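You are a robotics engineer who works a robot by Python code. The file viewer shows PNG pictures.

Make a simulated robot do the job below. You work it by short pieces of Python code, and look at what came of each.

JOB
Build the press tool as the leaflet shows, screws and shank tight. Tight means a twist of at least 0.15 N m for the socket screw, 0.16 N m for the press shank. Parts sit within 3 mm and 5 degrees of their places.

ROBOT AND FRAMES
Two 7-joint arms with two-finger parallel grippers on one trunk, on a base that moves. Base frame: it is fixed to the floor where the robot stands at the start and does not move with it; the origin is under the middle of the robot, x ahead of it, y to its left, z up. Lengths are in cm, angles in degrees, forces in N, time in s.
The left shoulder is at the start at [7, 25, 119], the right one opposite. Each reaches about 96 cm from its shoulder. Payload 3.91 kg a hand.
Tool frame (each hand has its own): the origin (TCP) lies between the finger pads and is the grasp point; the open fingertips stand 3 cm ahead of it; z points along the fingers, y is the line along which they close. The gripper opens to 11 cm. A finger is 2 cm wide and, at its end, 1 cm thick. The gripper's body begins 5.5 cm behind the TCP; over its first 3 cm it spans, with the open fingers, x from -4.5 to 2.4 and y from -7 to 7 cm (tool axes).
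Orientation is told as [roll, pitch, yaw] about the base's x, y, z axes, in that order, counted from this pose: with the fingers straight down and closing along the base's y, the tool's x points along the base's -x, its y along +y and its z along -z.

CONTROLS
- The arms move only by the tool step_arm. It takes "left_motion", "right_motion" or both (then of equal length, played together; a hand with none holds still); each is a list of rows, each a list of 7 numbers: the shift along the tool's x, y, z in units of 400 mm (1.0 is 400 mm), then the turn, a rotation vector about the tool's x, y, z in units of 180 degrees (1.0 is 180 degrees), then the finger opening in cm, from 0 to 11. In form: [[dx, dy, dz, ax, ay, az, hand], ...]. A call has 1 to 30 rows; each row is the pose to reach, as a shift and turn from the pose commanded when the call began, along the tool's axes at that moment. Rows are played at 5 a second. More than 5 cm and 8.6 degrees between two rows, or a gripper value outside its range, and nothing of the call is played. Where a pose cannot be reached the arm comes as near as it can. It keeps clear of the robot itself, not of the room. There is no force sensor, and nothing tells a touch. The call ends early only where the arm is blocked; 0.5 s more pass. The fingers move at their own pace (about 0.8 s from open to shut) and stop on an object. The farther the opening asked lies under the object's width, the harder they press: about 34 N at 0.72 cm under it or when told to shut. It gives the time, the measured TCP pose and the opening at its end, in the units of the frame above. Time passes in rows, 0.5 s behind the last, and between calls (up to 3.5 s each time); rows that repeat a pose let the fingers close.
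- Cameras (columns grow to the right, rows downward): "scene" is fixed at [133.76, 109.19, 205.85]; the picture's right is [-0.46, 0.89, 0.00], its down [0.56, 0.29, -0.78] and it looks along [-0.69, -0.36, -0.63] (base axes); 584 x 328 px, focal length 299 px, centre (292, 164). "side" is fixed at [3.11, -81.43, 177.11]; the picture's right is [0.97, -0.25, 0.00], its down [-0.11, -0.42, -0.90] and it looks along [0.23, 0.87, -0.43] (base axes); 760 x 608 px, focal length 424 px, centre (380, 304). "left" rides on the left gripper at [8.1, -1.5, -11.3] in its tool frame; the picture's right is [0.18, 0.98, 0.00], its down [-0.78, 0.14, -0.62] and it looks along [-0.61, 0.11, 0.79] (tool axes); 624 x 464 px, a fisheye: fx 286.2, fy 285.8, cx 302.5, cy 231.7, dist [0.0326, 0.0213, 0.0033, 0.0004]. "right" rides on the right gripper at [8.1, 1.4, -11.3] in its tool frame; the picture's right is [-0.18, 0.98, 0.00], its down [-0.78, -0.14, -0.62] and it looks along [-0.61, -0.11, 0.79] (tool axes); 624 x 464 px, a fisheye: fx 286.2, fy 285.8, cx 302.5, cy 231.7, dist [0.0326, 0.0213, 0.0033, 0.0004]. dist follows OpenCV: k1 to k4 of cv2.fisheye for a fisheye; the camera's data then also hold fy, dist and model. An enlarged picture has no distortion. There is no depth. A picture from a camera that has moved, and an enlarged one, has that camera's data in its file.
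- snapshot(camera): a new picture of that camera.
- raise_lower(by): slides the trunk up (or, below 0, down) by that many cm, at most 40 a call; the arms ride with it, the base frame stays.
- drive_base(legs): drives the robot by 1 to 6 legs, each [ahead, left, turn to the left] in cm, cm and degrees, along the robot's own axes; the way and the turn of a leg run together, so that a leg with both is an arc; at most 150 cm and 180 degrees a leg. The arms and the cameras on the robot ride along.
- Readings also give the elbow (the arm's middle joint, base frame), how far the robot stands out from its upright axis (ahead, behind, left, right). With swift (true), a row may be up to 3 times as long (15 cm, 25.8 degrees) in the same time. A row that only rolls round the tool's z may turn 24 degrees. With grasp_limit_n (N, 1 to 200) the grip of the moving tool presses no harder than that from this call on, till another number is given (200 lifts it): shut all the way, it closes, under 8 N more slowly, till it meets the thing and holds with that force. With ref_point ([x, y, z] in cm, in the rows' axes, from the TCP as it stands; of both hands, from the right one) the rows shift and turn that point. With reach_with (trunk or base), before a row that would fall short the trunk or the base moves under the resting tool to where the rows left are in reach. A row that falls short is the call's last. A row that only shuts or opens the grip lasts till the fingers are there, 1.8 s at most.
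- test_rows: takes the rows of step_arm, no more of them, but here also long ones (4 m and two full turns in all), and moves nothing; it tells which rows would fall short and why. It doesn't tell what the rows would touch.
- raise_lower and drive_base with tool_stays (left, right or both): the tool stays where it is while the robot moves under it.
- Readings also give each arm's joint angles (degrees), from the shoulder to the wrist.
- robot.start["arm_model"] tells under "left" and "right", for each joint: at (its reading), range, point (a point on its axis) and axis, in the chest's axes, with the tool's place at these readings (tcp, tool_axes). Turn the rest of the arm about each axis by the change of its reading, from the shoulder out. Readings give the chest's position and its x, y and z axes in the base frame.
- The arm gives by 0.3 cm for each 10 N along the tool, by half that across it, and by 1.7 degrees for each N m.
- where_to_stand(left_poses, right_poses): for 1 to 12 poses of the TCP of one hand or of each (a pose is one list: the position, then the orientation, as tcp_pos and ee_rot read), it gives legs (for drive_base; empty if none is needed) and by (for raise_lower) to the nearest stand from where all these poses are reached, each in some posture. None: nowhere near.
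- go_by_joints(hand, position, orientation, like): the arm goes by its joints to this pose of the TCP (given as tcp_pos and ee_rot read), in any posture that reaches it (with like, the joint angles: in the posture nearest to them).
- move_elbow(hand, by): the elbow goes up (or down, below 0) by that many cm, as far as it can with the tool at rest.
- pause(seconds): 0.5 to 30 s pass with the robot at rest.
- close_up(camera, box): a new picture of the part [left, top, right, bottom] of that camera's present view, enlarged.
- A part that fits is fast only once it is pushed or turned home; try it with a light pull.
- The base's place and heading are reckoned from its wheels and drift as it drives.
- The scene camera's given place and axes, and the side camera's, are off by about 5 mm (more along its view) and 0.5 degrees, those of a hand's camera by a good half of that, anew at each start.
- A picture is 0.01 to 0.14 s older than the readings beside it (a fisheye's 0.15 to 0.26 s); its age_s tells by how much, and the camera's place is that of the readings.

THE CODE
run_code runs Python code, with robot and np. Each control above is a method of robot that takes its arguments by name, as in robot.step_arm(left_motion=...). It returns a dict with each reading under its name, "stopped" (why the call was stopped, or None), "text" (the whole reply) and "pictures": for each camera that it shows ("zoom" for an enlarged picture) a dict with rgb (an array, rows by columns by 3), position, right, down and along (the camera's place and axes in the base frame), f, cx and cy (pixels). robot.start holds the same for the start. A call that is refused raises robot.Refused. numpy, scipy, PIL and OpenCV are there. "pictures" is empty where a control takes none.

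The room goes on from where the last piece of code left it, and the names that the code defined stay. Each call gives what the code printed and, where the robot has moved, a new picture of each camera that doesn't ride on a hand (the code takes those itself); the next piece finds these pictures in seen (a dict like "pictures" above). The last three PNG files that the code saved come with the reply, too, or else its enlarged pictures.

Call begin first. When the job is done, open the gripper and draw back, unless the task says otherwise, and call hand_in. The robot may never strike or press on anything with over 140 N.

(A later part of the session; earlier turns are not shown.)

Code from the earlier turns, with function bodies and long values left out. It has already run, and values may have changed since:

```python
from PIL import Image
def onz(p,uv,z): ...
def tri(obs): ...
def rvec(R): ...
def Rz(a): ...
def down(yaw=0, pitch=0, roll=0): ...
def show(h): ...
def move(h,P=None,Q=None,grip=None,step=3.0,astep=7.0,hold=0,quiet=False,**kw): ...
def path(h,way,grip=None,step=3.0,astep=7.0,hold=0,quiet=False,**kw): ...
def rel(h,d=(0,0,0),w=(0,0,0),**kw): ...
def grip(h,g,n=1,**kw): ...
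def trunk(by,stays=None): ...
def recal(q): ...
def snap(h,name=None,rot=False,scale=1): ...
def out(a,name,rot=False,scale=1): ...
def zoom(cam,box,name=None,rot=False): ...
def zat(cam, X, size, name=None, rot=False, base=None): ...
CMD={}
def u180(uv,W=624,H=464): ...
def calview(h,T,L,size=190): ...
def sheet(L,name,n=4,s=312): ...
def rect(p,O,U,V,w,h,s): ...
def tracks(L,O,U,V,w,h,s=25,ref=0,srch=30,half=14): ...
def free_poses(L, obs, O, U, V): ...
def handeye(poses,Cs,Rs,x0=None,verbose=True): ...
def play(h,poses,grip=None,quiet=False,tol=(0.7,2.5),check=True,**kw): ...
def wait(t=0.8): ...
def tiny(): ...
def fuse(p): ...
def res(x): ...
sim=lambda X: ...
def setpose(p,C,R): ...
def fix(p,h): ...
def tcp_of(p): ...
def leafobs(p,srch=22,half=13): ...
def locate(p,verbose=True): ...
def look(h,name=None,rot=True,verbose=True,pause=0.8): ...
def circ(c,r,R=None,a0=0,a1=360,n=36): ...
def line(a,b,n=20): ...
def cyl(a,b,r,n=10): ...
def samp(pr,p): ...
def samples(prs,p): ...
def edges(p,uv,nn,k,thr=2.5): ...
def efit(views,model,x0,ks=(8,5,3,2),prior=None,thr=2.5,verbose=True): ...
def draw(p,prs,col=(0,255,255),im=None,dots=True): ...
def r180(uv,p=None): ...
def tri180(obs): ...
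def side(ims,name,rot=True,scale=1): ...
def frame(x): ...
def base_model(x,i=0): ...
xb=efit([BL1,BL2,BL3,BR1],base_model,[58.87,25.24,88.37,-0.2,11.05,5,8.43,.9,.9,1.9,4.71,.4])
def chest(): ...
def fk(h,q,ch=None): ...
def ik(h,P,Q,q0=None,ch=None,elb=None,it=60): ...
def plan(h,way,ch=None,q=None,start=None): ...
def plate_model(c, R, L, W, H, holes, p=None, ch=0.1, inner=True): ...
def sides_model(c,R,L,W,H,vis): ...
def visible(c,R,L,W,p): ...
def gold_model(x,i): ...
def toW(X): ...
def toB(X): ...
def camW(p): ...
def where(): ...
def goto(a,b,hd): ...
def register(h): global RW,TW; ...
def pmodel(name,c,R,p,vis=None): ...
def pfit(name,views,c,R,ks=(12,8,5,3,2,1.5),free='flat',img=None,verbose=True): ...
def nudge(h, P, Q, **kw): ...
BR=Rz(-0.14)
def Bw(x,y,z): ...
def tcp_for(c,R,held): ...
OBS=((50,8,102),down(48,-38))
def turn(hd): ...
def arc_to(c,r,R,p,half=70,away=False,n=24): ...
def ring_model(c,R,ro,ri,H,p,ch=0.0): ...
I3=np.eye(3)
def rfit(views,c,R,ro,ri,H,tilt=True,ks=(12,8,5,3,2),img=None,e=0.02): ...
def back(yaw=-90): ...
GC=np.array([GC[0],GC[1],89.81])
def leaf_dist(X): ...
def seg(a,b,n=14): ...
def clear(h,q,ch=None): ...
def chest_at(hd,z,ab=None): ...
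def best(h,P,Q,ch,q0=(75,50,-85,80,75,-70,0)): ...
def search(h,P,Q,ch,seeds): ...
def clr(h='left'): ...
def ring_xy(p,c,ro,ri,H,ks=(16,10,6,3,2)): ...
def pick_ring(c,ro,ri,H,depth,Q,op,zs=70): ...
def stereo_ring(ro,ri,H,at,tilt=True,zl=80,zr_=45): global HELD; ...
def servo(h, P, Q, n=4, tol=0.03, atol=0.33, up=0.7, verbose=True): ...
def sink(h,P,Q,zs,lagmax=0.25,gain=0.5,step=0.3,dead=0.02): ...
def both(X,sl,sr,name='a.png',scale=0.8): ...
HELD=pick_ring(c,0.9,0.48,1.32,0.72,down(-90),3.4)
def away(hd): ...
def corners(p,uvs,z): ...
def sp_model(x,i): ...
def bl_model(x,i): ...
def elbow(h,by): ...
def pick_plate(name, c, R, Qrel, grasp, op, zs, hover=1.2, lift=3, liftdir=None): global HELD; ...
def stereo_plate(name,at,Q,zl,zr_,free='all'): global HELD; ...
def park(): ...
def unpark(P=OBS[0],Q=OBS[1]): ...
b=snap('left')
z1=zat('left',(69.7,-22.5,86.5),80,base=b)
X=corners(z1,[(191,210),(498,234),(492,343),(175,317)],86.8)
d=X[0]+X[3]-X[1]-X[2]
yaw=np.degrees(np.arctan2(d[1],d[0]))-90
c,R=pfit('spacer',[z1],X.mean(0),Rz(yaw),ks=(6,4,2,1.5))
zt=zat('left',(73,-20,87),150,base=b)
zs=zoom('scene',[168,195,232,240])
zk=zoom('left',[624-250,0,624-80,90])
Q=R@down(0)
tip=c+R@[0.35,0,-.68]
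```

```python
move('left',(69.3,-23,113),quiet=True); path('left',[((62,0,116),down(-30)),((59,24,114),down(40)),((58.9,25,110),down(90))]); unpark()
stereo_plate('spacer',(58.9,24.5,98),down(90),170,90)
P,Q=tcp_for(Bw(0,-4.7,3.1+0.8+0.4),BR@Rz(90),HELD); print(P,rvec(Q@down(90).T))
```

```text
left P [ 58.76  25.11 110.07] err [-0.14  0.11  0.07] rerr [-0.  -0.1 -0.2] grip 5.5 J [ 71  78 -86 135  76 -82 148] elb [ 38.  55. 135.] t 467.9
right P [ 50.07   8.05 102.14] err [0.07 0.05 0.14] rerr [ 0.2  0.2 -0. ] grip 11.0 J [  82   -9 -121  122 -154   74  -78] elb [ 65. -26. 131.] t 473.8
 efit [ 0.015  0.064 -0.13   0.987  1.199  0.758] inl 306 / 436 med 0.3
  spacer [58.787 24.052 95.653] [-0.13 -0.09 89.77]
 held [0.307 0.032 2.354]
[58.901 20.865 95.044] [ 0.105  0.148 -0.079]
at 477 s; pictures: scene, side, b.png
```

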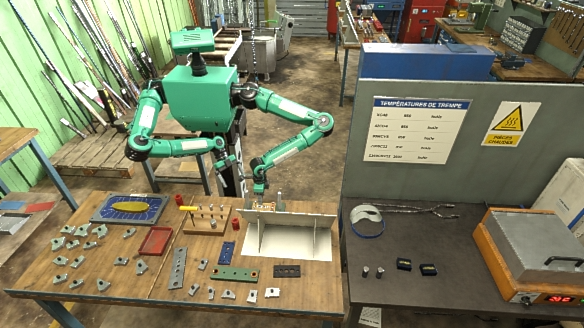

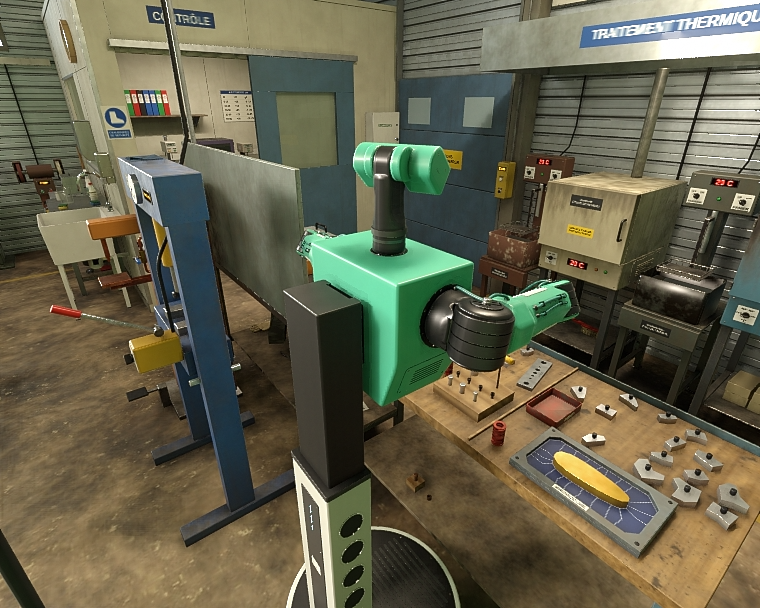

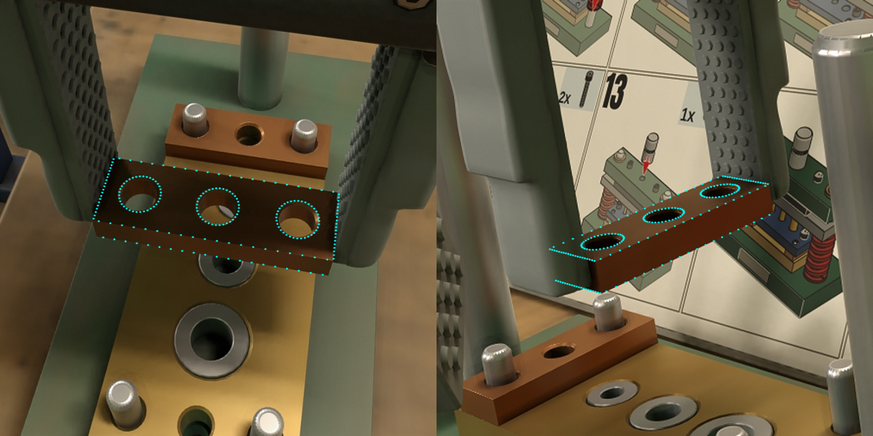

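```python
move('left',P+[0,0.3,3],Q,step=1.5,quiet=True); bl=servo('left',P+[0,0,2.5],Q,n=1,tol=0.1); look('left',pause=0); bl=servo('left',P,Q,tol=0.04,n=3)
zf=P[2]-0.4-1.7
bl=sink('left',P,Q,[P[2]-0.4,P[2]-0.7,P[2]-1.3,zf+0.02])
both(Bw(0,-4.7,2.5),220,100,scale=0.6);
```

```text
servo err [-0.045 -0.293 -0.448] [0.01 0.15 0.09]
  servo err [ 0.036 -0.023  0.035] [0.02 0.14 0.08]
 located left 133 marks, px 0.03 shift [ 0.03 -0.06 -0.12 -0.11  0.02 -0.  ]
  servo err [ 0.032 -0.023 -2.47 ] [0.02 0.15 0.08]
  servo err [-0.076  0.035 -0.158] [0.02 0.15 0.09]
  servo err [ 0.09  -0.046  0.095] [0.02 0.11 0.08]
  servo err [-0.031 -0.001  0.037] [0.03 0.14 0.1 ]
  z 94.64 lag 0.07 xy [0.065 0.044] rot [-0.03 -0.14 -0.09] grip 5.5
  z 94.34 lag 0.07 xy [-0.055 -0.033] rot [ 0.06 -0.15 -0.06] grip 5.5
  z 93.74 lag 0.03 xy [ 0.002 -0.032] rot [ 0.01  0.04 -0.06] grip 5.5
  z 92.96 lag 0.03 xy [-0.003 -0.03 ] rot [ 0.01 -0.06 -0.05] grip 5.5
at 492 s; pictures: scene, side, a.png
```

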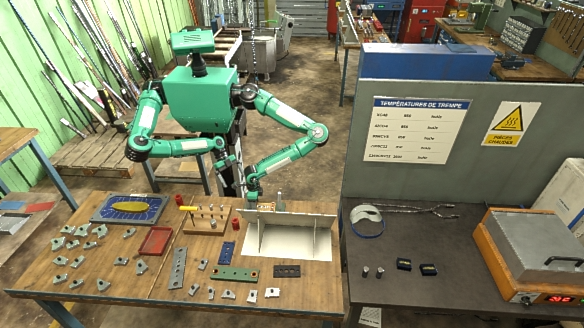

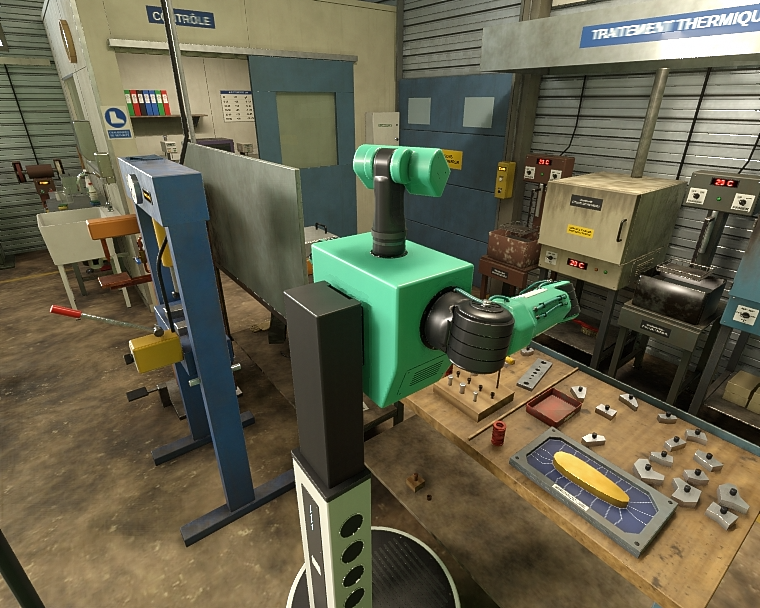

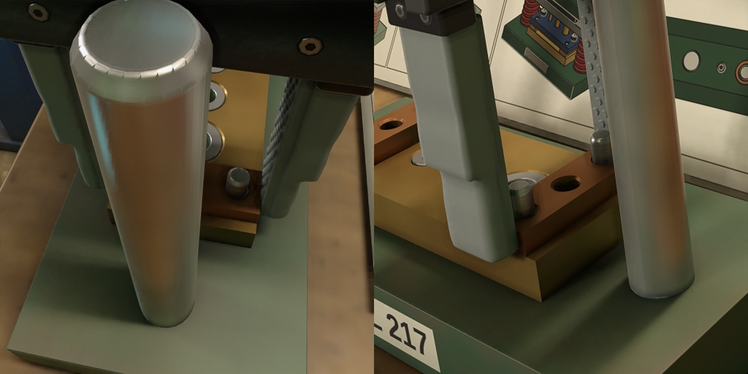

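```python
grip('left',7.2); rel('left',(0,0.2,4),step=1,quiet=True); move('left',(58.9,24,108),quiet=True); move('left',(58.9,25,110),down(0),quiet=True); move('left',(58.9,26,106),down(-90),quiet=True)
both(GC,170,90,scale=0.6)
L=[]
for b_ in (-8,-25,-40):
  for hd in(0,-30,-60):
    for z in (137,147):
      for j,(Q,P) in enumerate([(down(-180),(85.9,11.7,89.2)),(down(0,10),(86.4,11.7,89.3))]):
        r=search('left',P,Q,chest_at(hd,z,(20,b_)),[(60,80,-100,80,90,-50,-60)])
        if r: L.append((r[0],b_,hd,z,j,r[1],r[2]))
for j in (0,1):
  for t in sorted([l for l in L if l[4]==j],key=lambda t:-t[0])[:6]: print(*t)
```

```text
left P [58.85 20.62 93.06] err [-0.03 -0.23  0.06] rerr [-0.  -0.  -0.1] grip 7.2 J [ 56  64 -96 123  55 -69 158] elb [ 44.  52. 126.] t 492.9
1.3 -8 -60 137 0 [ -10  104  -69  102  100  -11 -125] [ 80.  16. 145.]
1.2 -8 -60 147 0 [  55   88 -133   89   91  -12 -120] [ 80.  17. 144.]
-0.1 -25 -30 147 0 [  67   71 -129   74  104  -30 -152] [ 68.  19. 140.]
-0.2 -25 0 147 0 [  70   29 -126   50  108  -45 -162] [ 60.  18. 134.]
-0.8 -25 0 137 0 [  86   34 -135   66  110  -46 -155] [ 61.  21. 133.]
-1.2 -8 -30 147 0 [  75   56 -136   81   90  -31 -122] [ 74.  27. 140.]
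5.6 -40 -60 147 1 [  -7   71 -125   36 -133  -52  -56] [ 76. -13. 132.]
3.8 -25 -60 137 1 [  43  104 -126   81  152  -30  -12] [ 76.   7. 142.]
3.5 -40 -30 147 1 [  58   67 -134   45  147  -45  -17] [ 68.   3. 137.]
3.4 -8 -60 137 1 [-18 103 -60  95 138 -22  19] [ 81.  15. 144.]
3.1 -8 -60 147 1 [  39   87 -115   82  127  -24   24] [ 81.  17. 144.]
2.0 -40 0 137 1 [  78   36 -131   38  124  -64   -5] [ 59.   7. 129.]
at 502 s; pictures: scene, side, a.png
```

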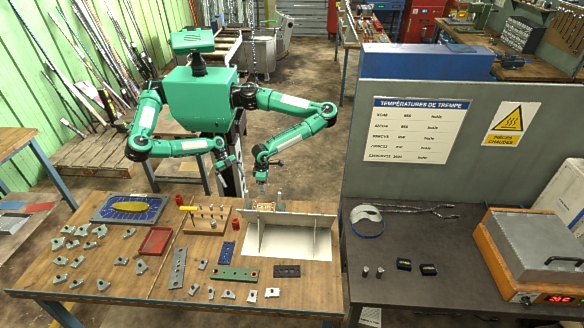

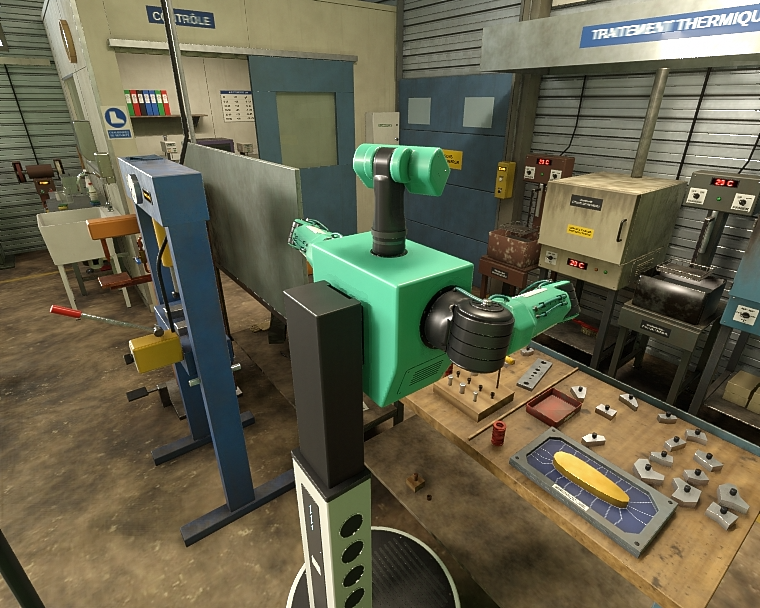

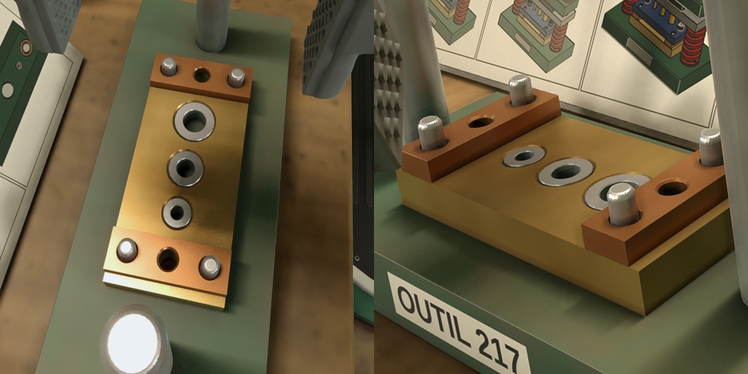

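```python
away(-61)
Qb=down(0.7,12); axb=-Qb[:,2]; cb=np.array([85.85,11.65,87.0])
path('left',[((80,-8,120),down(-70,0)),((91,8,118),down(0,12))]); register('left')
move('left',cb+axb*20,Qb); clr(); elbow('left',6); clr()
q=plan('left',[(cb+axb*10,Qb),(cb+axb*2.4,Qb)]); print(clear('left',q))
wait(); b=snap('left'); z=zat('left',cb,170,base=b); c,R=pfit('blue',[z],cb,Rz(-89.3),ks=(25,16,10,6,3,2,1.5)); out(draw(z,pmodel('blue',c,R,z))[::-1,::-1],'a.png',scale=0.7)
```

```text
base at [20.347 -8.118] -61.06535251614407
left P [ 90.73   7.97 118.12] err [-0.27 -0.03  0.12] rerr [ 0.   0.1 -0.2] grip 7.2 J [ 81 123 -88 106 101 -92  43] elb [ 66.  32. 141.] t 513.6
 located left 95 marks, px 0.09 shift [ 0.13 -0.01  0.04 -0.   -0.07 -0.01]
registered [ 0.13 -0.03  0.04] [ 0.    0.   -0.02]
left P [ 89.95  11.78 106.76] err [-0.06  0.08  0.2 ] rerr [ 0.  -0.2  0. ] grip 7.2 J [  82  123 -106  103   97  -76   38] elb [ 66.  32. 140.] t 516.2
 clearance arm/hand/key [11.4  6.1 29.1]
left P [ 89.99  11.61 106.68] err [-0.02 -0.09  0.12] rerr [ 0.  -0.1  0. ] grip 7.2 J [ 63 121 -99 103 106 -65  36] elb [ 68.  29. 146.] t 517.5
 clearance arm/hand/key [12.5  6.1 29.2]
 plan left [87.9 11.7 96.8] J [  64  112 -114   99  105  -51   37] res 0.00 margin 30 elb [ 73.  27. 143.] wrist [ 92.  12. 115.]
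 plan left [86.3 11.7 89.3] J [  65  104 -127   94  108  -38   36] res 0.00 margin 20 elb [ 76.  24. 140.] wrist [ 90.  12. 108.]
(1.4474002483860362, 4.016379858054633, 17.65941320955574)
 efit [ 0.159 -0.239  0.048 -0.177] inl 402 / 404 med 0.24
  blue [86.009 11.411 87.048] [  0.     0.   -89.48]
at 518 s; pictures: scene, side, a.png
```

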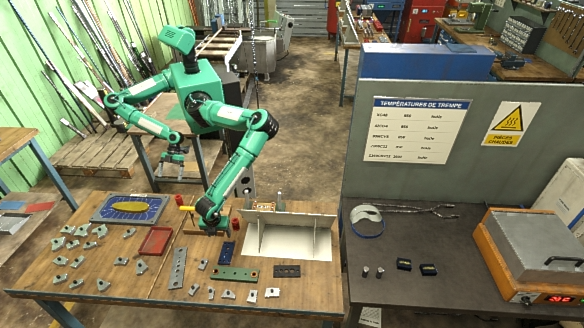

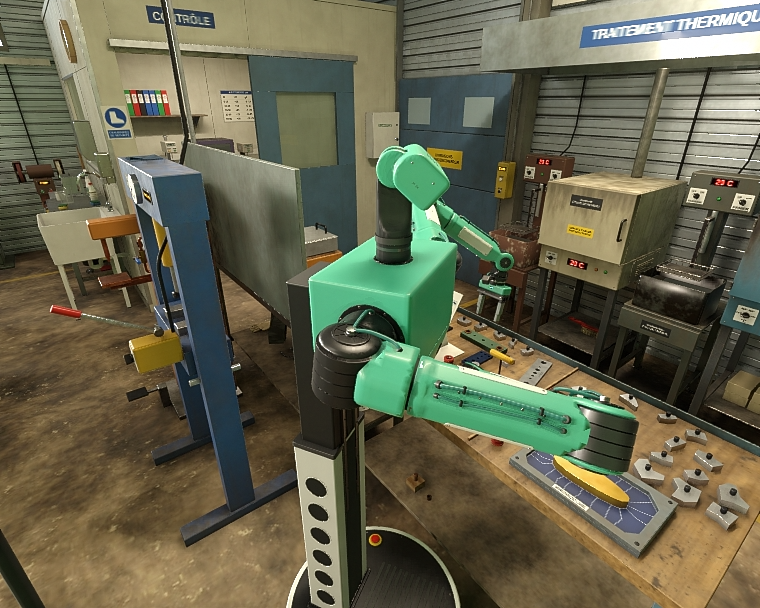

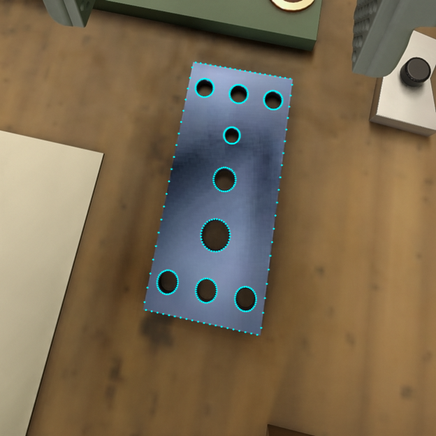

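```python
Qrel=down(90,12); Qb=R@Qrel
move('left',c+axb*9,Qb,step=2); elbow('left',4); clr()
q=plan('left',[(c+axb*2.4,Qb)]); cl=clear('left',q); print(cl)
assert cl[0]>1.8
pick_plate('blue',c,R,Qrel,(0,0.0,-0.68),7.2,300,hover=1.2,lift=2.5)
side([Image.open('a.png')],'a.png',rot=False,scale=0.7); side([Image.open('b.png')],'b.png',rot=False,scale=0.5)
```

```text
left P [87.77 11.43 95.93] err [-0.11 -0.    0.08] rerr [0.1 0.  0.2] grip 7.2 J [  62  112 -114   99  105  -48   37] elb [ 73.  27. 143.] t 519.9
left P [87.84 11.29 95.82] err [-0.04 -0.14 -0.03] rerr [ 0.  -0.1  0.2] grip 7.2 J [ 37 109 -99  99 117 -39  32] elb [ 76.  22. 147.] t 521.4
 clearance arm/hand/key [ 5.5  4.1 21.1]
 plan left [86.5 11.4 89.4] J [  36  100 -105   94  119  -32   31] res 0.00 margin 42 elb [ 79.  20. 142.] wrist [ 90.  11. 108.]
(2.7992297208356867, 4.250947932382754, 17.661937770743386)
 clearance arm/hand/key [ 3.2  3.8 18.5]
 efit [-0.011  0.027  0.044 -0.073] inl 381 / 404 med 0.25
  blue [85.998 11.438 87.093] [  0.     0.   -89.55]
 to go [-0.05 -0.13 -1.93] [-0.07 -0.08  0.33]
 clearance arm/hand/key [ 2.7  4.  17.8]
left P [86.56 11.4  89.41] err [-0.08 -0.02  0.16] rerr [ 0.1 -0.  -0. ] grip 5.57 J [  35  101 -104   94  119  -32   31] elb [ 79.  20. 142.] t 526.3
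 efit [-0.056  0.034 -0.017 -0.241  0.329 -0.075] inl 318 / 404 med 0.24
  blue [86.123 11.372 89.533] [ -0.44   0.26 -89.41]
 held [0.192 0.034 2.363] [-0.332 -0.237 -0.076]
at 528 s; pictures: scene, side, a.png, b.png
```

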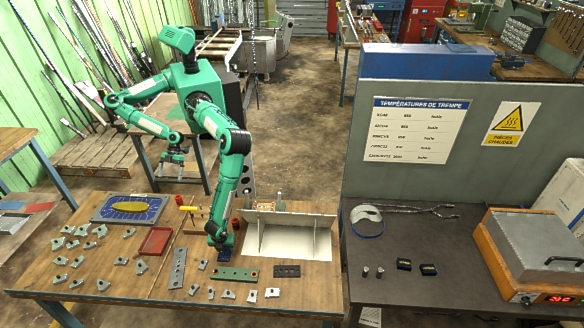

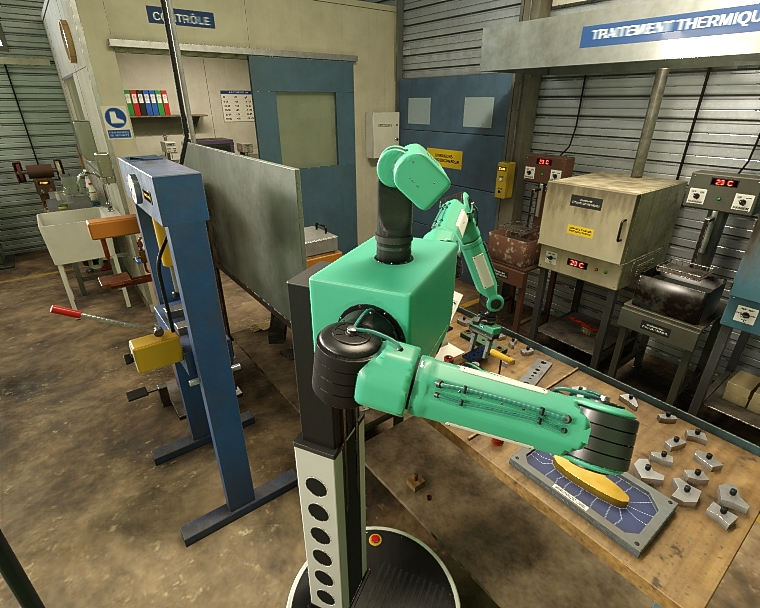

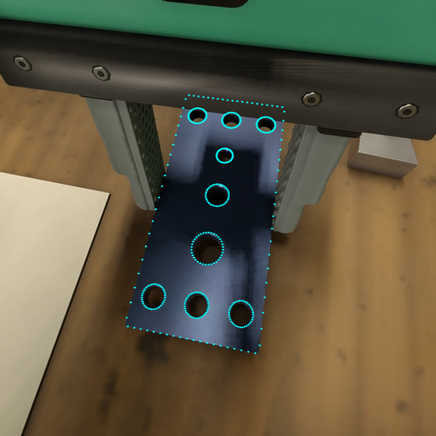

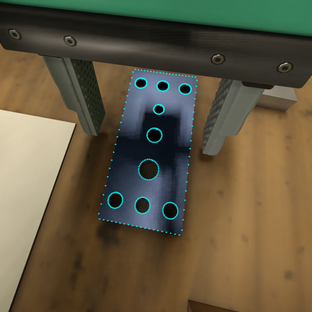

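```python
P=CMD['left'][0]
path('left',[(P+axb*6+[0,-1.5,0],Qb),((91,6,112),Qb),((84,-6,120),Qb),((72,-14,120),down(-15,12))],step=2.5); clr()
turn(-0.6); show('left')
Qp=down(90,12)
plan('left',[((59,25,112),down(70,12)),((59,25,108),Qp),((59,25.8,94),Qp)])
```

```text
left P [ 72.11 -14.05 120.08] err [ 0.11 -0.05  0.08] rerr [ 0.1 -0.1  0.1] grip 5.57 J [ 31 110 -40 137 109 -76  77] elb [ 77.  21. 149.] t 533.9
 clearance arm/hand/key [29.3 29.6 31.1]
base at [20.392 -8.438] -1.5865120445897674
left P [ 51.66  33.16 120.15] err [ 0.02 -0.07 -0.03] rerr [ 0.  -0.1 -0. ] grip 5.57 J [ 31 110 -40 137 109 -76  77] elb [ 24.  55. 149.] t 537.6
 plan left [ 59  25 112] J [ 24  77 -33 132  87 -86 119] res 0.00 margin 9 elb [ 35.  55. 130.] wrist [ 60.  29. 131.]
 plan left [ 59  25 108] J [ 18  78 -35 132  79 -77 138] res 0.00 margin 12 elb [ 33.  56. 130.] wrist [ 59.  29. 127.]
 plan left [59.  25.8 94. ] J [ 10  70 -43 120  65 -66 132] res 0.00 margin 15 elb [ 33.  54. 124.] wrist [ 59.  30. 113.]
at 538 s; pictures: scene, side
```

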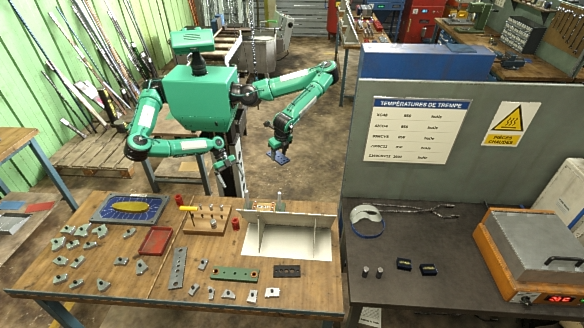

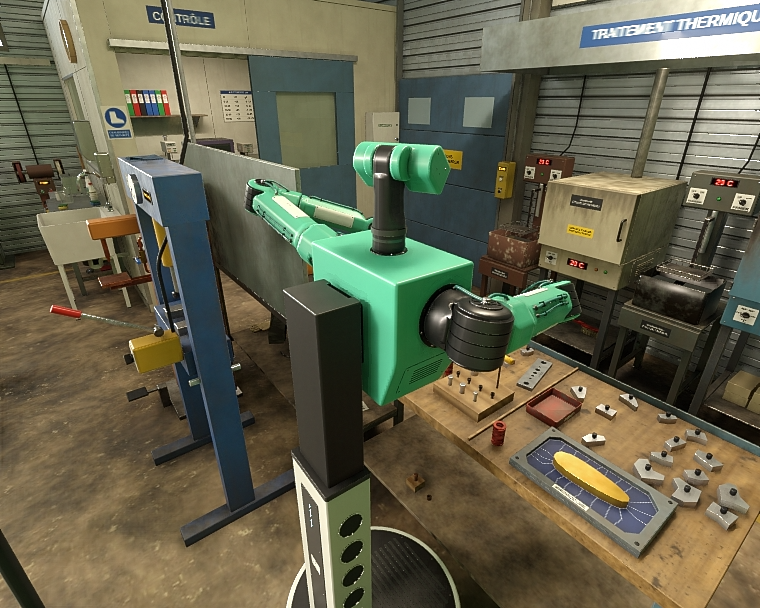

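```python
path('left',[((59,25.8,114),down(75,12)),((58.9,25.8,110),Qp)],step=2,astep=5); register('left')
P,Q=tcp_for(Bw(0,0,3.1+1.0+0.5),BR,HELD); print(P,rvec(Q@Qp.T))
bl=servo('left',P+[0,0,12],Q,n=1,tol=0.1)
stereo_plate('blue',CMD['left'][0]+[0,0,-9],CMD['left'][1],320,150)
P,Q=tcp_for(Bw(0,0,3.1+1.0+0.4),BR,HELD); print(P,rvec(Q@Qp.T))
```

```text
left P [ 58.96  25.87 109.97] err [ 0.06  0.07 -0.03] rerr [-0.1 -0.1 -0.2] grip 5.57 J [ 21  83 -35 133  83 -75 137] elb [ 33.  56. 133.] t 540.8
 located left 178 marks, px 0.03 shift [-0.16  0.1   0.01 -0.07  0.06 -0.09]
registered [-0.18  0.11  0.02] [0.  0.  0.1]
[58.918 25.928 95.265] [ 0.332  0.237 -0.064]
  servo err [ 0.177 -0.03  -2.704] [0.38 0.35 0.03]
  servo err [ 0.06  -0.007 -0.007] [-0.05 -0.22  0.05]
 efit [-0.005  0.005 -0.075  0.386  0.059 -0.052] inl 628 / 848 med 0.26
  blue [58.797 25.24  95.873] [ 0.47  0.28 -0.23]
 held [0.173 0.039 2.435]
[58.92  25.939 95.235] [-0.054  0.177 -0.014]
at 546 s; pictures: scene, side, b.png
```

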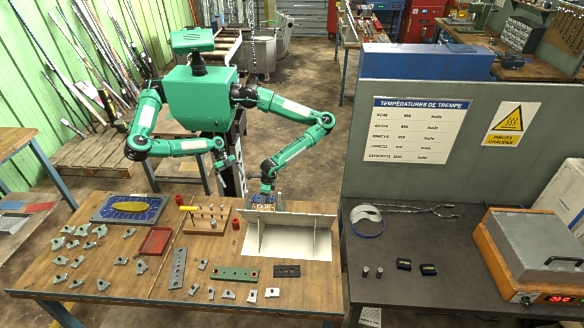

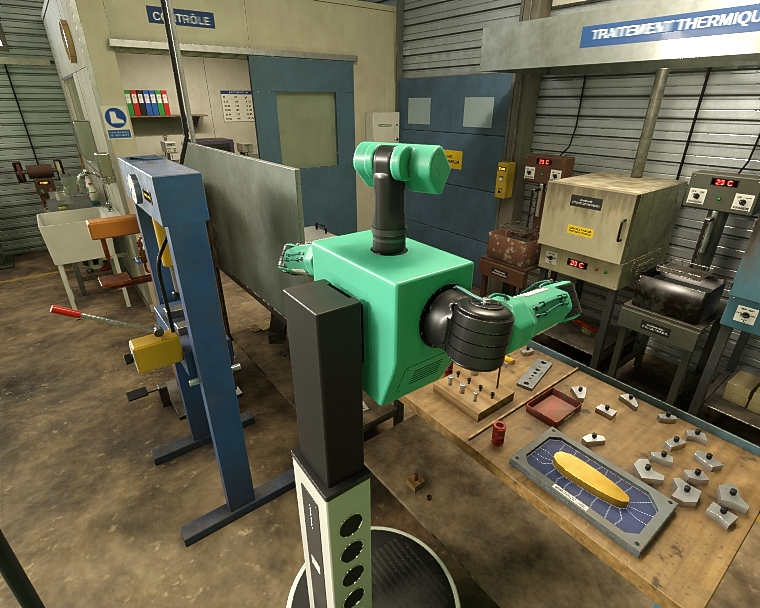

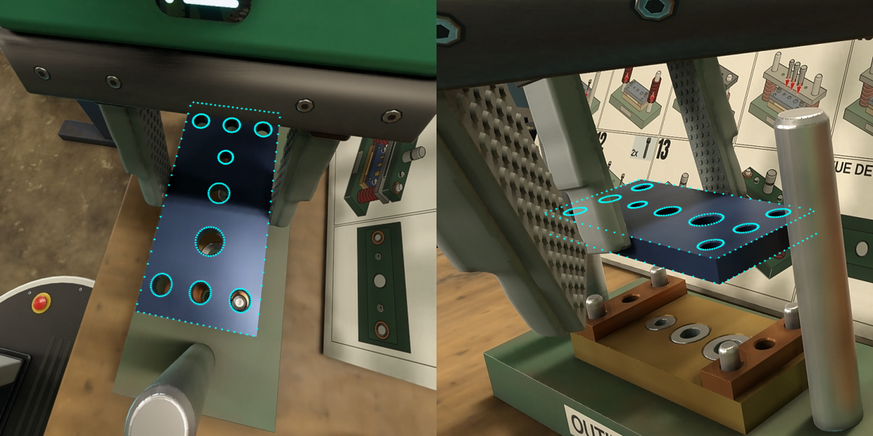

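```python
bl=servo('left',P,Q,tol=0.035,n=4)
zf=P[2]-0.4-0.9
bl=sink('left',P,Q,[P[2]-0.4,P[2]-0.7,P[2]-1.0,zf-0.03])
z,zr=both(Bw(0,0,3),320,150,scale=0.6)
c,R=pfit('blue',[z,zr],Bw(0,0,3.2),BR,free='all',ks=(8,5,3,2,1.5))
```

```text
servo err [ 0.066  0.043 -2.996] [-0.47 -0.27  0.08]
  servo err [ 0.005 -0.001 -0.008] [0.02 0.2  0.1 ]
  z 94.84 lag 0.04 xy [0.04  0.032] rot [-0.04 -0.19 -0.1 ] grip 5.57
  z 94.54 lag -0.03 xy [0.001 0.009] rot [-0.03 -0.13 -0.08] grip 5.57
  z 94.24 lag 0.02 xy [ 0.008 -0.016] rot [-0.04  0.02 -0.08] grip 5.57
  z 93.91 lag 0.08 xy [ 0.004 -0.038] rot [-0.   -0.05 -0.11] grip 5.57
 efit [ 0.007 -0.039  0.049  0.071 -0.087 -0.164] inl 605 / 848 med 0.26
  blue [58.881 25.223 91.639] [ 0.07 -0.09 -0.3 ]
at 555 s; pictures: scene, side, a.png
```

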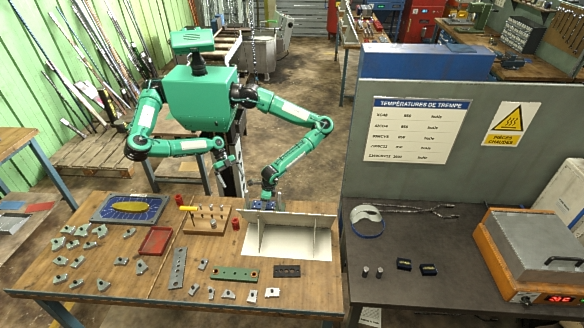

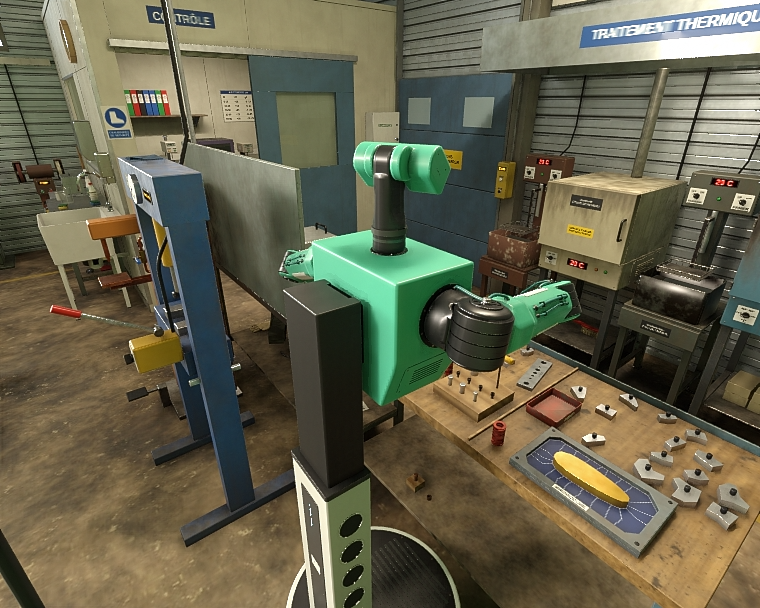

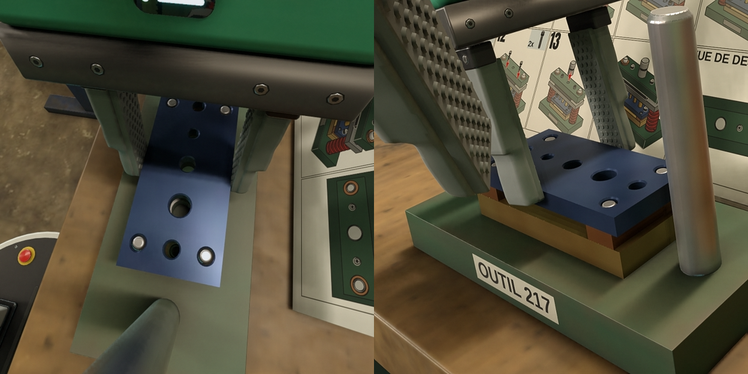

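```python
grip('left',7.2); rel('left',(0,-0.2,4),step=1,quiet=True); move('left',(58.9,25.3,110),quiet=True); move('left',(58.9,25,110),down(0),quiet=True); move('left',(58.9,26,106),down(-90),quiet=True)
z,zr=both(Bw(0,0,3),190,110,scale=0.5)
BLUE=pfit('blue',[z,zr],Bw(0,0,3.2),BR,free='all',ks=(8,5,3,2,1.5))
xb2=efit([z,zr],lambda x,i:base_model(np.r_[x,xb[4:]]),xb[:4])
br=look('right',pause=0); RK1=zat('right',(66,-3,92),210,base=br); RK2=zat('right',(66.5,1.5,91),90,base=br); side([RK1,RK2],'b.png')
```

```text
left P [58.89 25.86 93.89] err [-0.04 -0.05 -0.07] rerr [-0.   0.1 -0.2] grip 7.16 J [ 11  71 -44 120  65 -65 133] elb [ 33.  54. 124.] t 555.2
 efit [ 0.031 -0.023  0.039  0.075 -0.146 -0.1  ] inl 689 / 868 med 0.27
  blue [58.905 25.239 91.629] [ 0.08 -0.15 -0.24]
 efit [58.873 25.268 88.413 -0.18 ] inl 160 / 480 med 0.48
 located right 191 marks, px 0.02 shift [-0.05 -0.03 -0.   -0.06  0.02 -0.01]
at 565 s; pictures: scene, side, a.png, b.png
```

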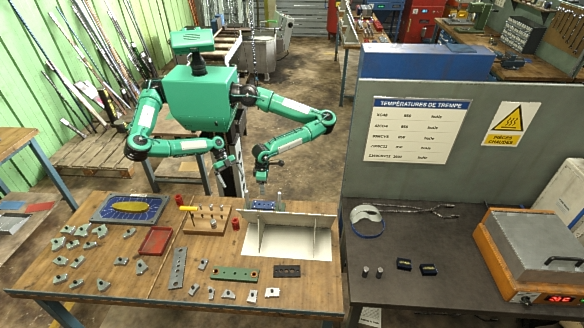

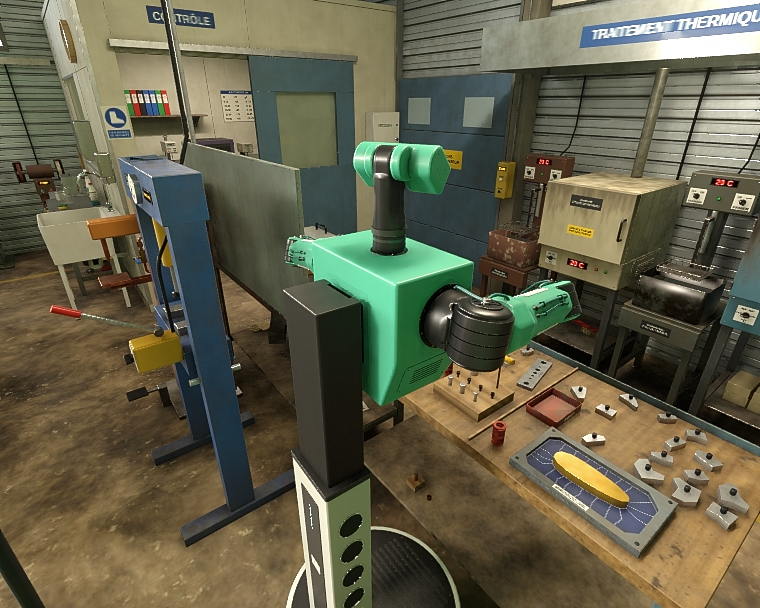

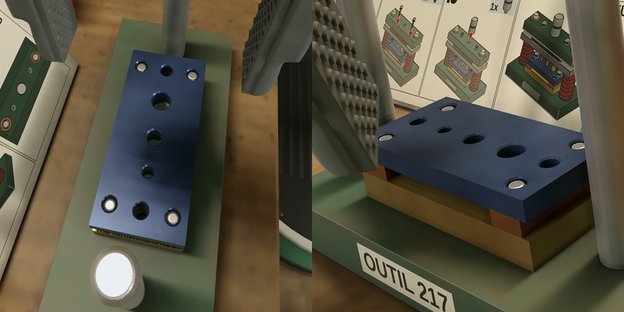

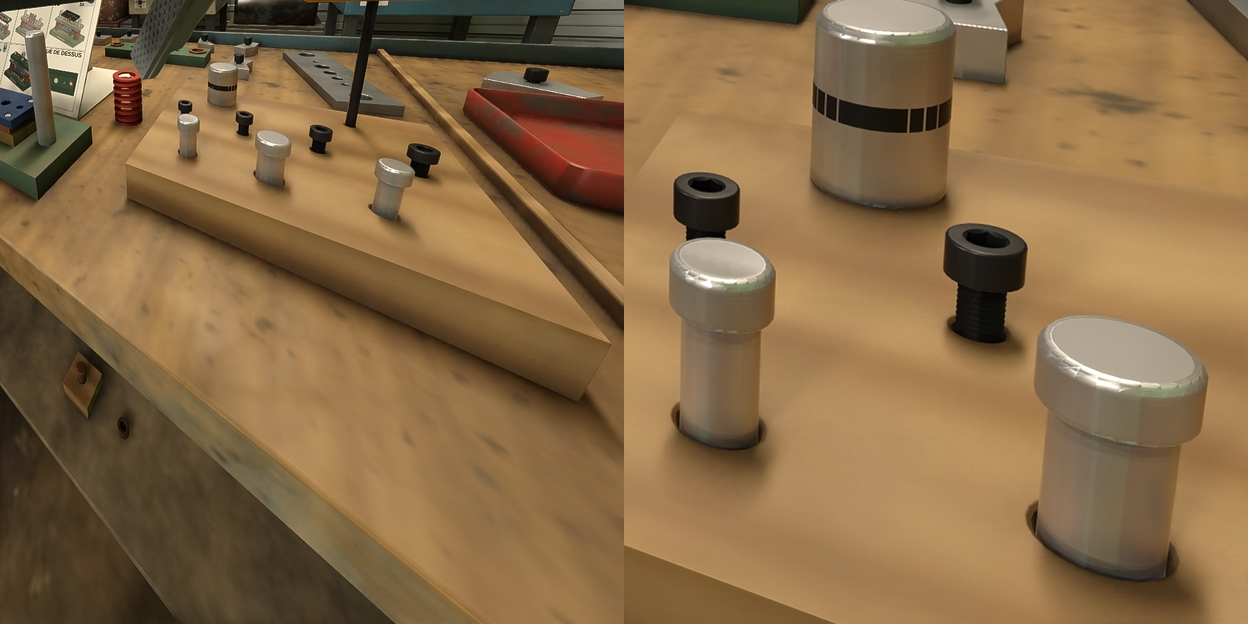

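```python
OBSR=((55,-18,104),down(48,-35))
def to_rack(): path('right',[((52,2,106),down(48,-36)),OBSR],step=3)
def to_base(): path('right',[((52,2,106),down(48,-36)),OBS],step=3)
to_rack()
move('left',(60,22,113),down(-90),quiet=True); move('left',(67,2,112),down(-90)); clr()
bl=look('left','c.png'); br=look('right',pause=0)
LK1=zat('left',(67,0,91),150,base=bl); RK3=zat('right',(67,-2,92),230,base=br); side([LK1,RK3],'a.png')
```

```text
right P [ 55.18 -17.89 104.06] err [0.18 0.11 0.06] rerr [ 0.1 -0.1  0.3] grip 11.0 J [  78   44 -121  142 -163   58 -109] elb [ 54. -61. 131.] t 567.1
left P [ 66.82   2.29 111.84] err [-0.18  0.29 -0.16] rerr [-0.1 -0.   0.1] grip 7.16 J [  66   36  -74  121   73 -101   -8] elb [ 59.  38. 125.] t 570.9
 clearance arm/hand/key [18.3 17.  23.7]
leaflet not in view
 located right 53 marks, px 0.03 shift [-0.06 -0.05 -0.14 -0.04 -0.03  0.03]
at 572 s; pictures: scene, side, c.png, a.png
```

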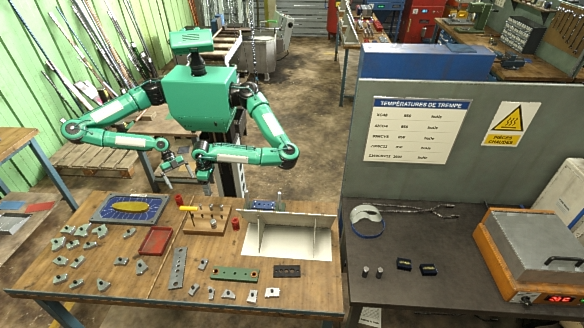

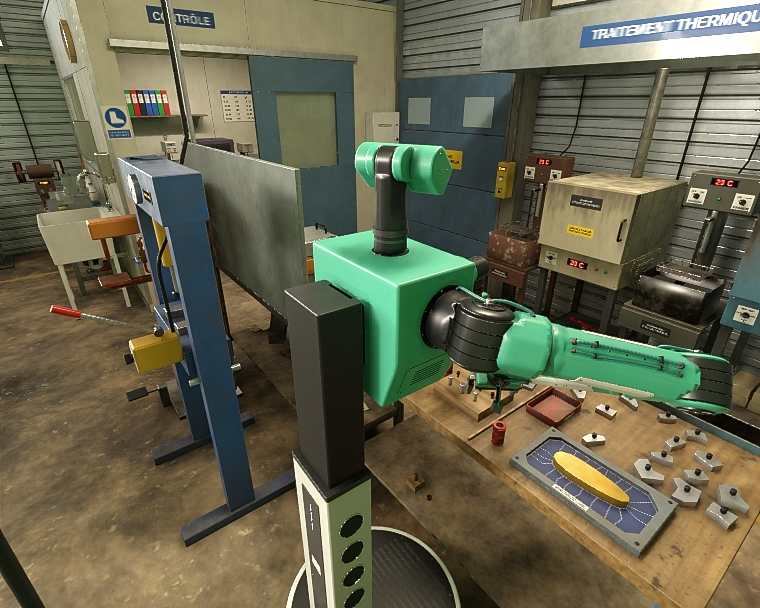

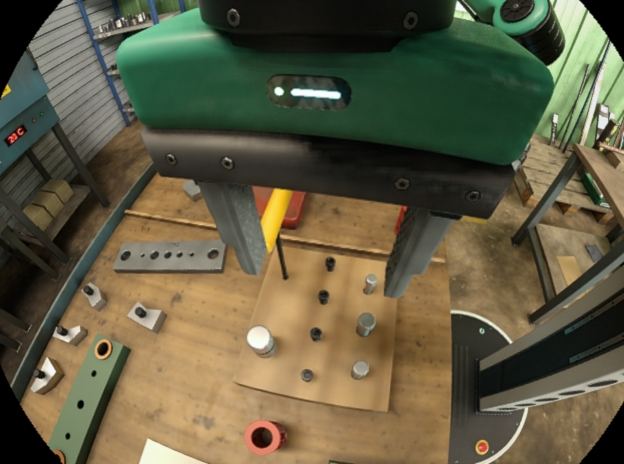

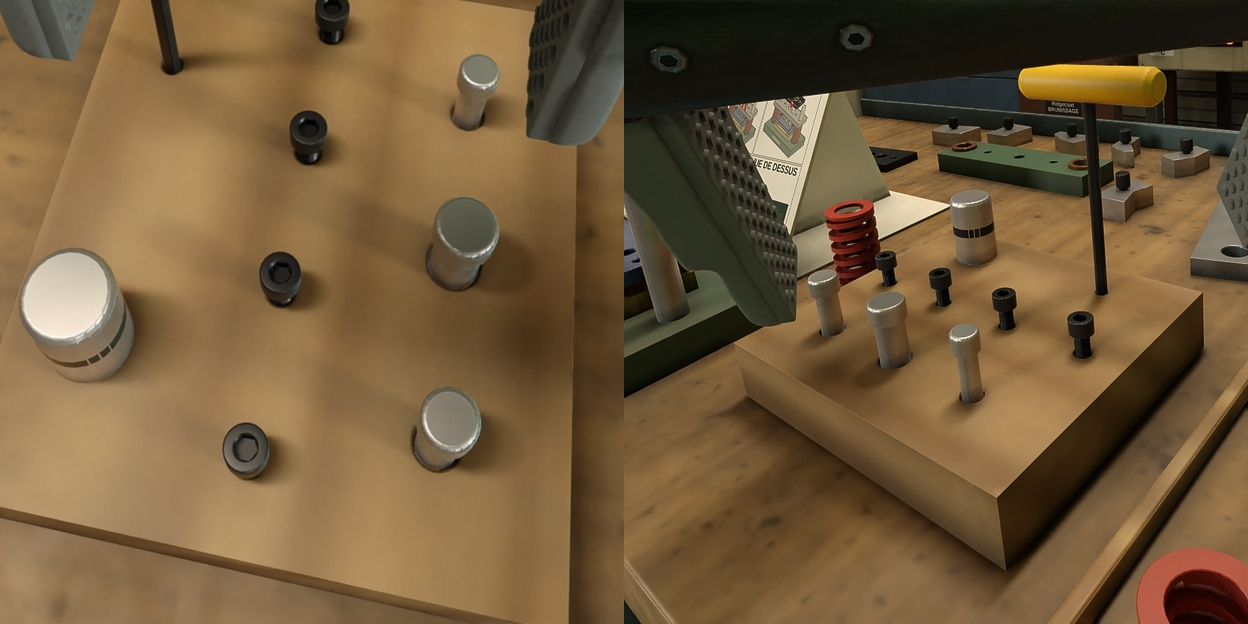

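```python
RK={}
for k,(u,v) in {'s1':((245,446),(262,255)),'s2':((280,271),(316,273)),'s3':((308,127),(380,293)),'s4':((332,9),(457,318)),'pM':((451,416),(198,275)),'pL':((467,226),(262,300)),'pS':((479,71),(340,330)),'shank':((67,293),(347,197)),'keyhole':((173,66),(477,291))}.items():
    RK[k],e=tri180([(LK1,u),(RK3,v)]); print(k,RK[k],np.round(e,2))
print('rack',onz(RK3,r180((373,497)),89.4),onz(RK3,r180((382,570)),86),onz(RK3,r180((579,292)),89.4),onz(RK3,r180((110,344)),89.4))
def head_model(c,R,r,H,p,rs=None,Ls=None,ch=0.05):
    z=R[:,2]; m=[arc_to(c-z*ch*0.7,r-ch*0.3,R,p,half=80,away=True),arc_to(c-z*(H-0.02),r,R,p),cyl(c-z*(ch+.05),c-z*(H-.05),r,6)]
    if rs: m.append(cyl(c-z*(H+Ls[0]),c-z*(H+Ls[1]),rs,10))
    return m
zr=zat('right',RK['s3']-[0,0,1],70,base=br); zl=zat('left',RK['s3']-[0,0,.5],60,base=bl); vs=[zl,zr]
x=efit(vs,lambda x,i:head_model(x[:3]+(x[6:9] if i==0 else 0),I3,x[3],x[4],vs[i],x[5],(0.45,0.9)),[*RK['s3'],.58,.7,.35,0,0,0],ks=(12,8,5,3,2),prior=[3]*6+[.05]*3)
side([draw(p,head_model(x[:3]+(x[6:9] if i==0 else 0),I3,x[3],x[4],p,x[5],(.45,.9))) for i,p in enumerate(vs)],'a.png')
```

```text
s1 [68.041  5.124 91.459] [0.03 0.03]
s2 [67.998  0.093 91.445] [0.01 0.01]
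s3 [67.99  -4.913 91.479] [0.01 0.01]
s4 [67.983 -9.886 91.42 ] [0.04 0.04]
pM [62.458  3.621 92.966] [0.01 0.01]
pL [62.465 -1.867 92.911] [0.04 0.04]
pS [62.475 -7.367 92.921] [0.02 0.02]
shank [73.766  2.583 93.835] [0.04 0.04]
keyhole [73.659 -7.385 89.544] [0.01 0.01]
rack [ 58.527 -12.277  89.4  ] [ 58.402 -12.372  86.   ] [ 76.628 -12.371  89.4  ] [58.496  7.643 89.4  ]
 efit [68.031 -4.801 91.505  0.649  0.844  0.388 -0.063  0.004  0.249] inl 139 / 160 med 0.21
at 572 s; pictures: a.png
```

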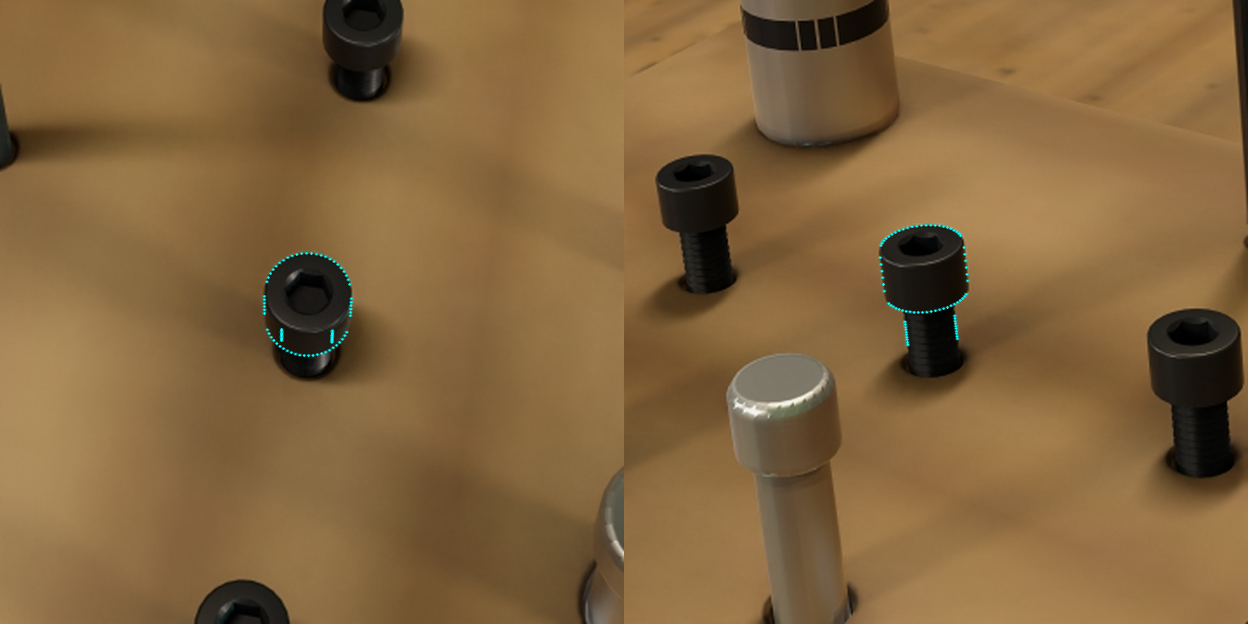

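```python
LIB14=r'''
def head_model(c,R,r,H,p,rs=None,Ls=None,ch=0.05):
    z=R[:,2]; m=[arc_to(c-z*ch*0.7,r-ch*0.3,R,p,half=80,away=True),arc_to(c-z*(H-0.02),r,R,p),cyl(c-z*(ch+.05),c-z*(H-.05),r,6)]
    if rs: m.append(cyl(c-z*(H+Ls[0]),c-z*(H+Ls[1]),rs,16))
    return m
def pick_head(c,r,H,depth,Q,op,lift,ch=0.05,zs=60,above=10):
    c=np.array(c,float); Pg=c+[0,0,3-depth]
    move('left',Pg+[0,0,above],Q,grip=op,quiet=True); move('left',Pg+[0,0,depth+1.0],Q,step=1.5,quiet=True); wait()
    b=snap('left'); z=zat('left',c-[0,0,H/2],zs,base=b); P0,Q0=tcp_of(b)
    x=efit([z],lambda x,i:head_model(np.r_[x,c[2]],I3,r,H,z,ch=ch),c[:2],ks=(24,16,10,6,3,2),prior=[1,1]); c[:2]=x
    im=draw(z,head_model(c,I3,r,H,z,ch=ch)); Pg=c+[0,0,3-depth]; print(' to go',(Pg-P0).round(2))
    if np.linalg.norm((Pg-P0)[:2])>0.45: side([im],'b.png'); raise RuntimeError('far off')
    t=CMD['left'][0]+Pg-P0; path('left',[(t+[0,0,depth+0.3],CMD['left'][1]),(t,CMD['left'][1])],step=0.5,quiet=True); wait(0.5)
    grip('left',0); rel('left',(0,0,lift),step=0.7); wait()
    b=snap('left'); P,Q=tcp_of(b); z2=zat('left',P+Q@[0,0,4],110,base=b)
    zr=zat('right',P+Q@[0,0,5],90)
    side([im,z2,zr],'b.png',scale=0.55)
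    return (np.array([0,0.04,3-depth]),Q.T@I3)
'''
exec(LIB14); open('lib14.py','w').write(LIB14)
HELD=pick_head(RK['s1'],0.65,0.8,0.75,down(-90),2.8,5.0)
```

```text
efit [68.089  5.223] inl 29 / 60 med 0.5
 to go [-0.02  0.06 -1.73]
left P [67.98  5.21 93.73] err [-0.04  0.03 -0.  ] rerr [-0.1  0.  -0.1] grip 1.24 J [ 52  39 -83 108  56 -83 -19] elb [ 54.  40. 119.] t 577.9
left P [68.01  5.21 98.7 ] err [-0.01  0.03 -0.03] rerr [-0.1  0.  -0.1] grip 1.23 J [ 55  40 -80 113  60 -88 -17] elb [ 55.  40. 120.] t 579.9
at 581 s; pictures: scene, side, b.png
```

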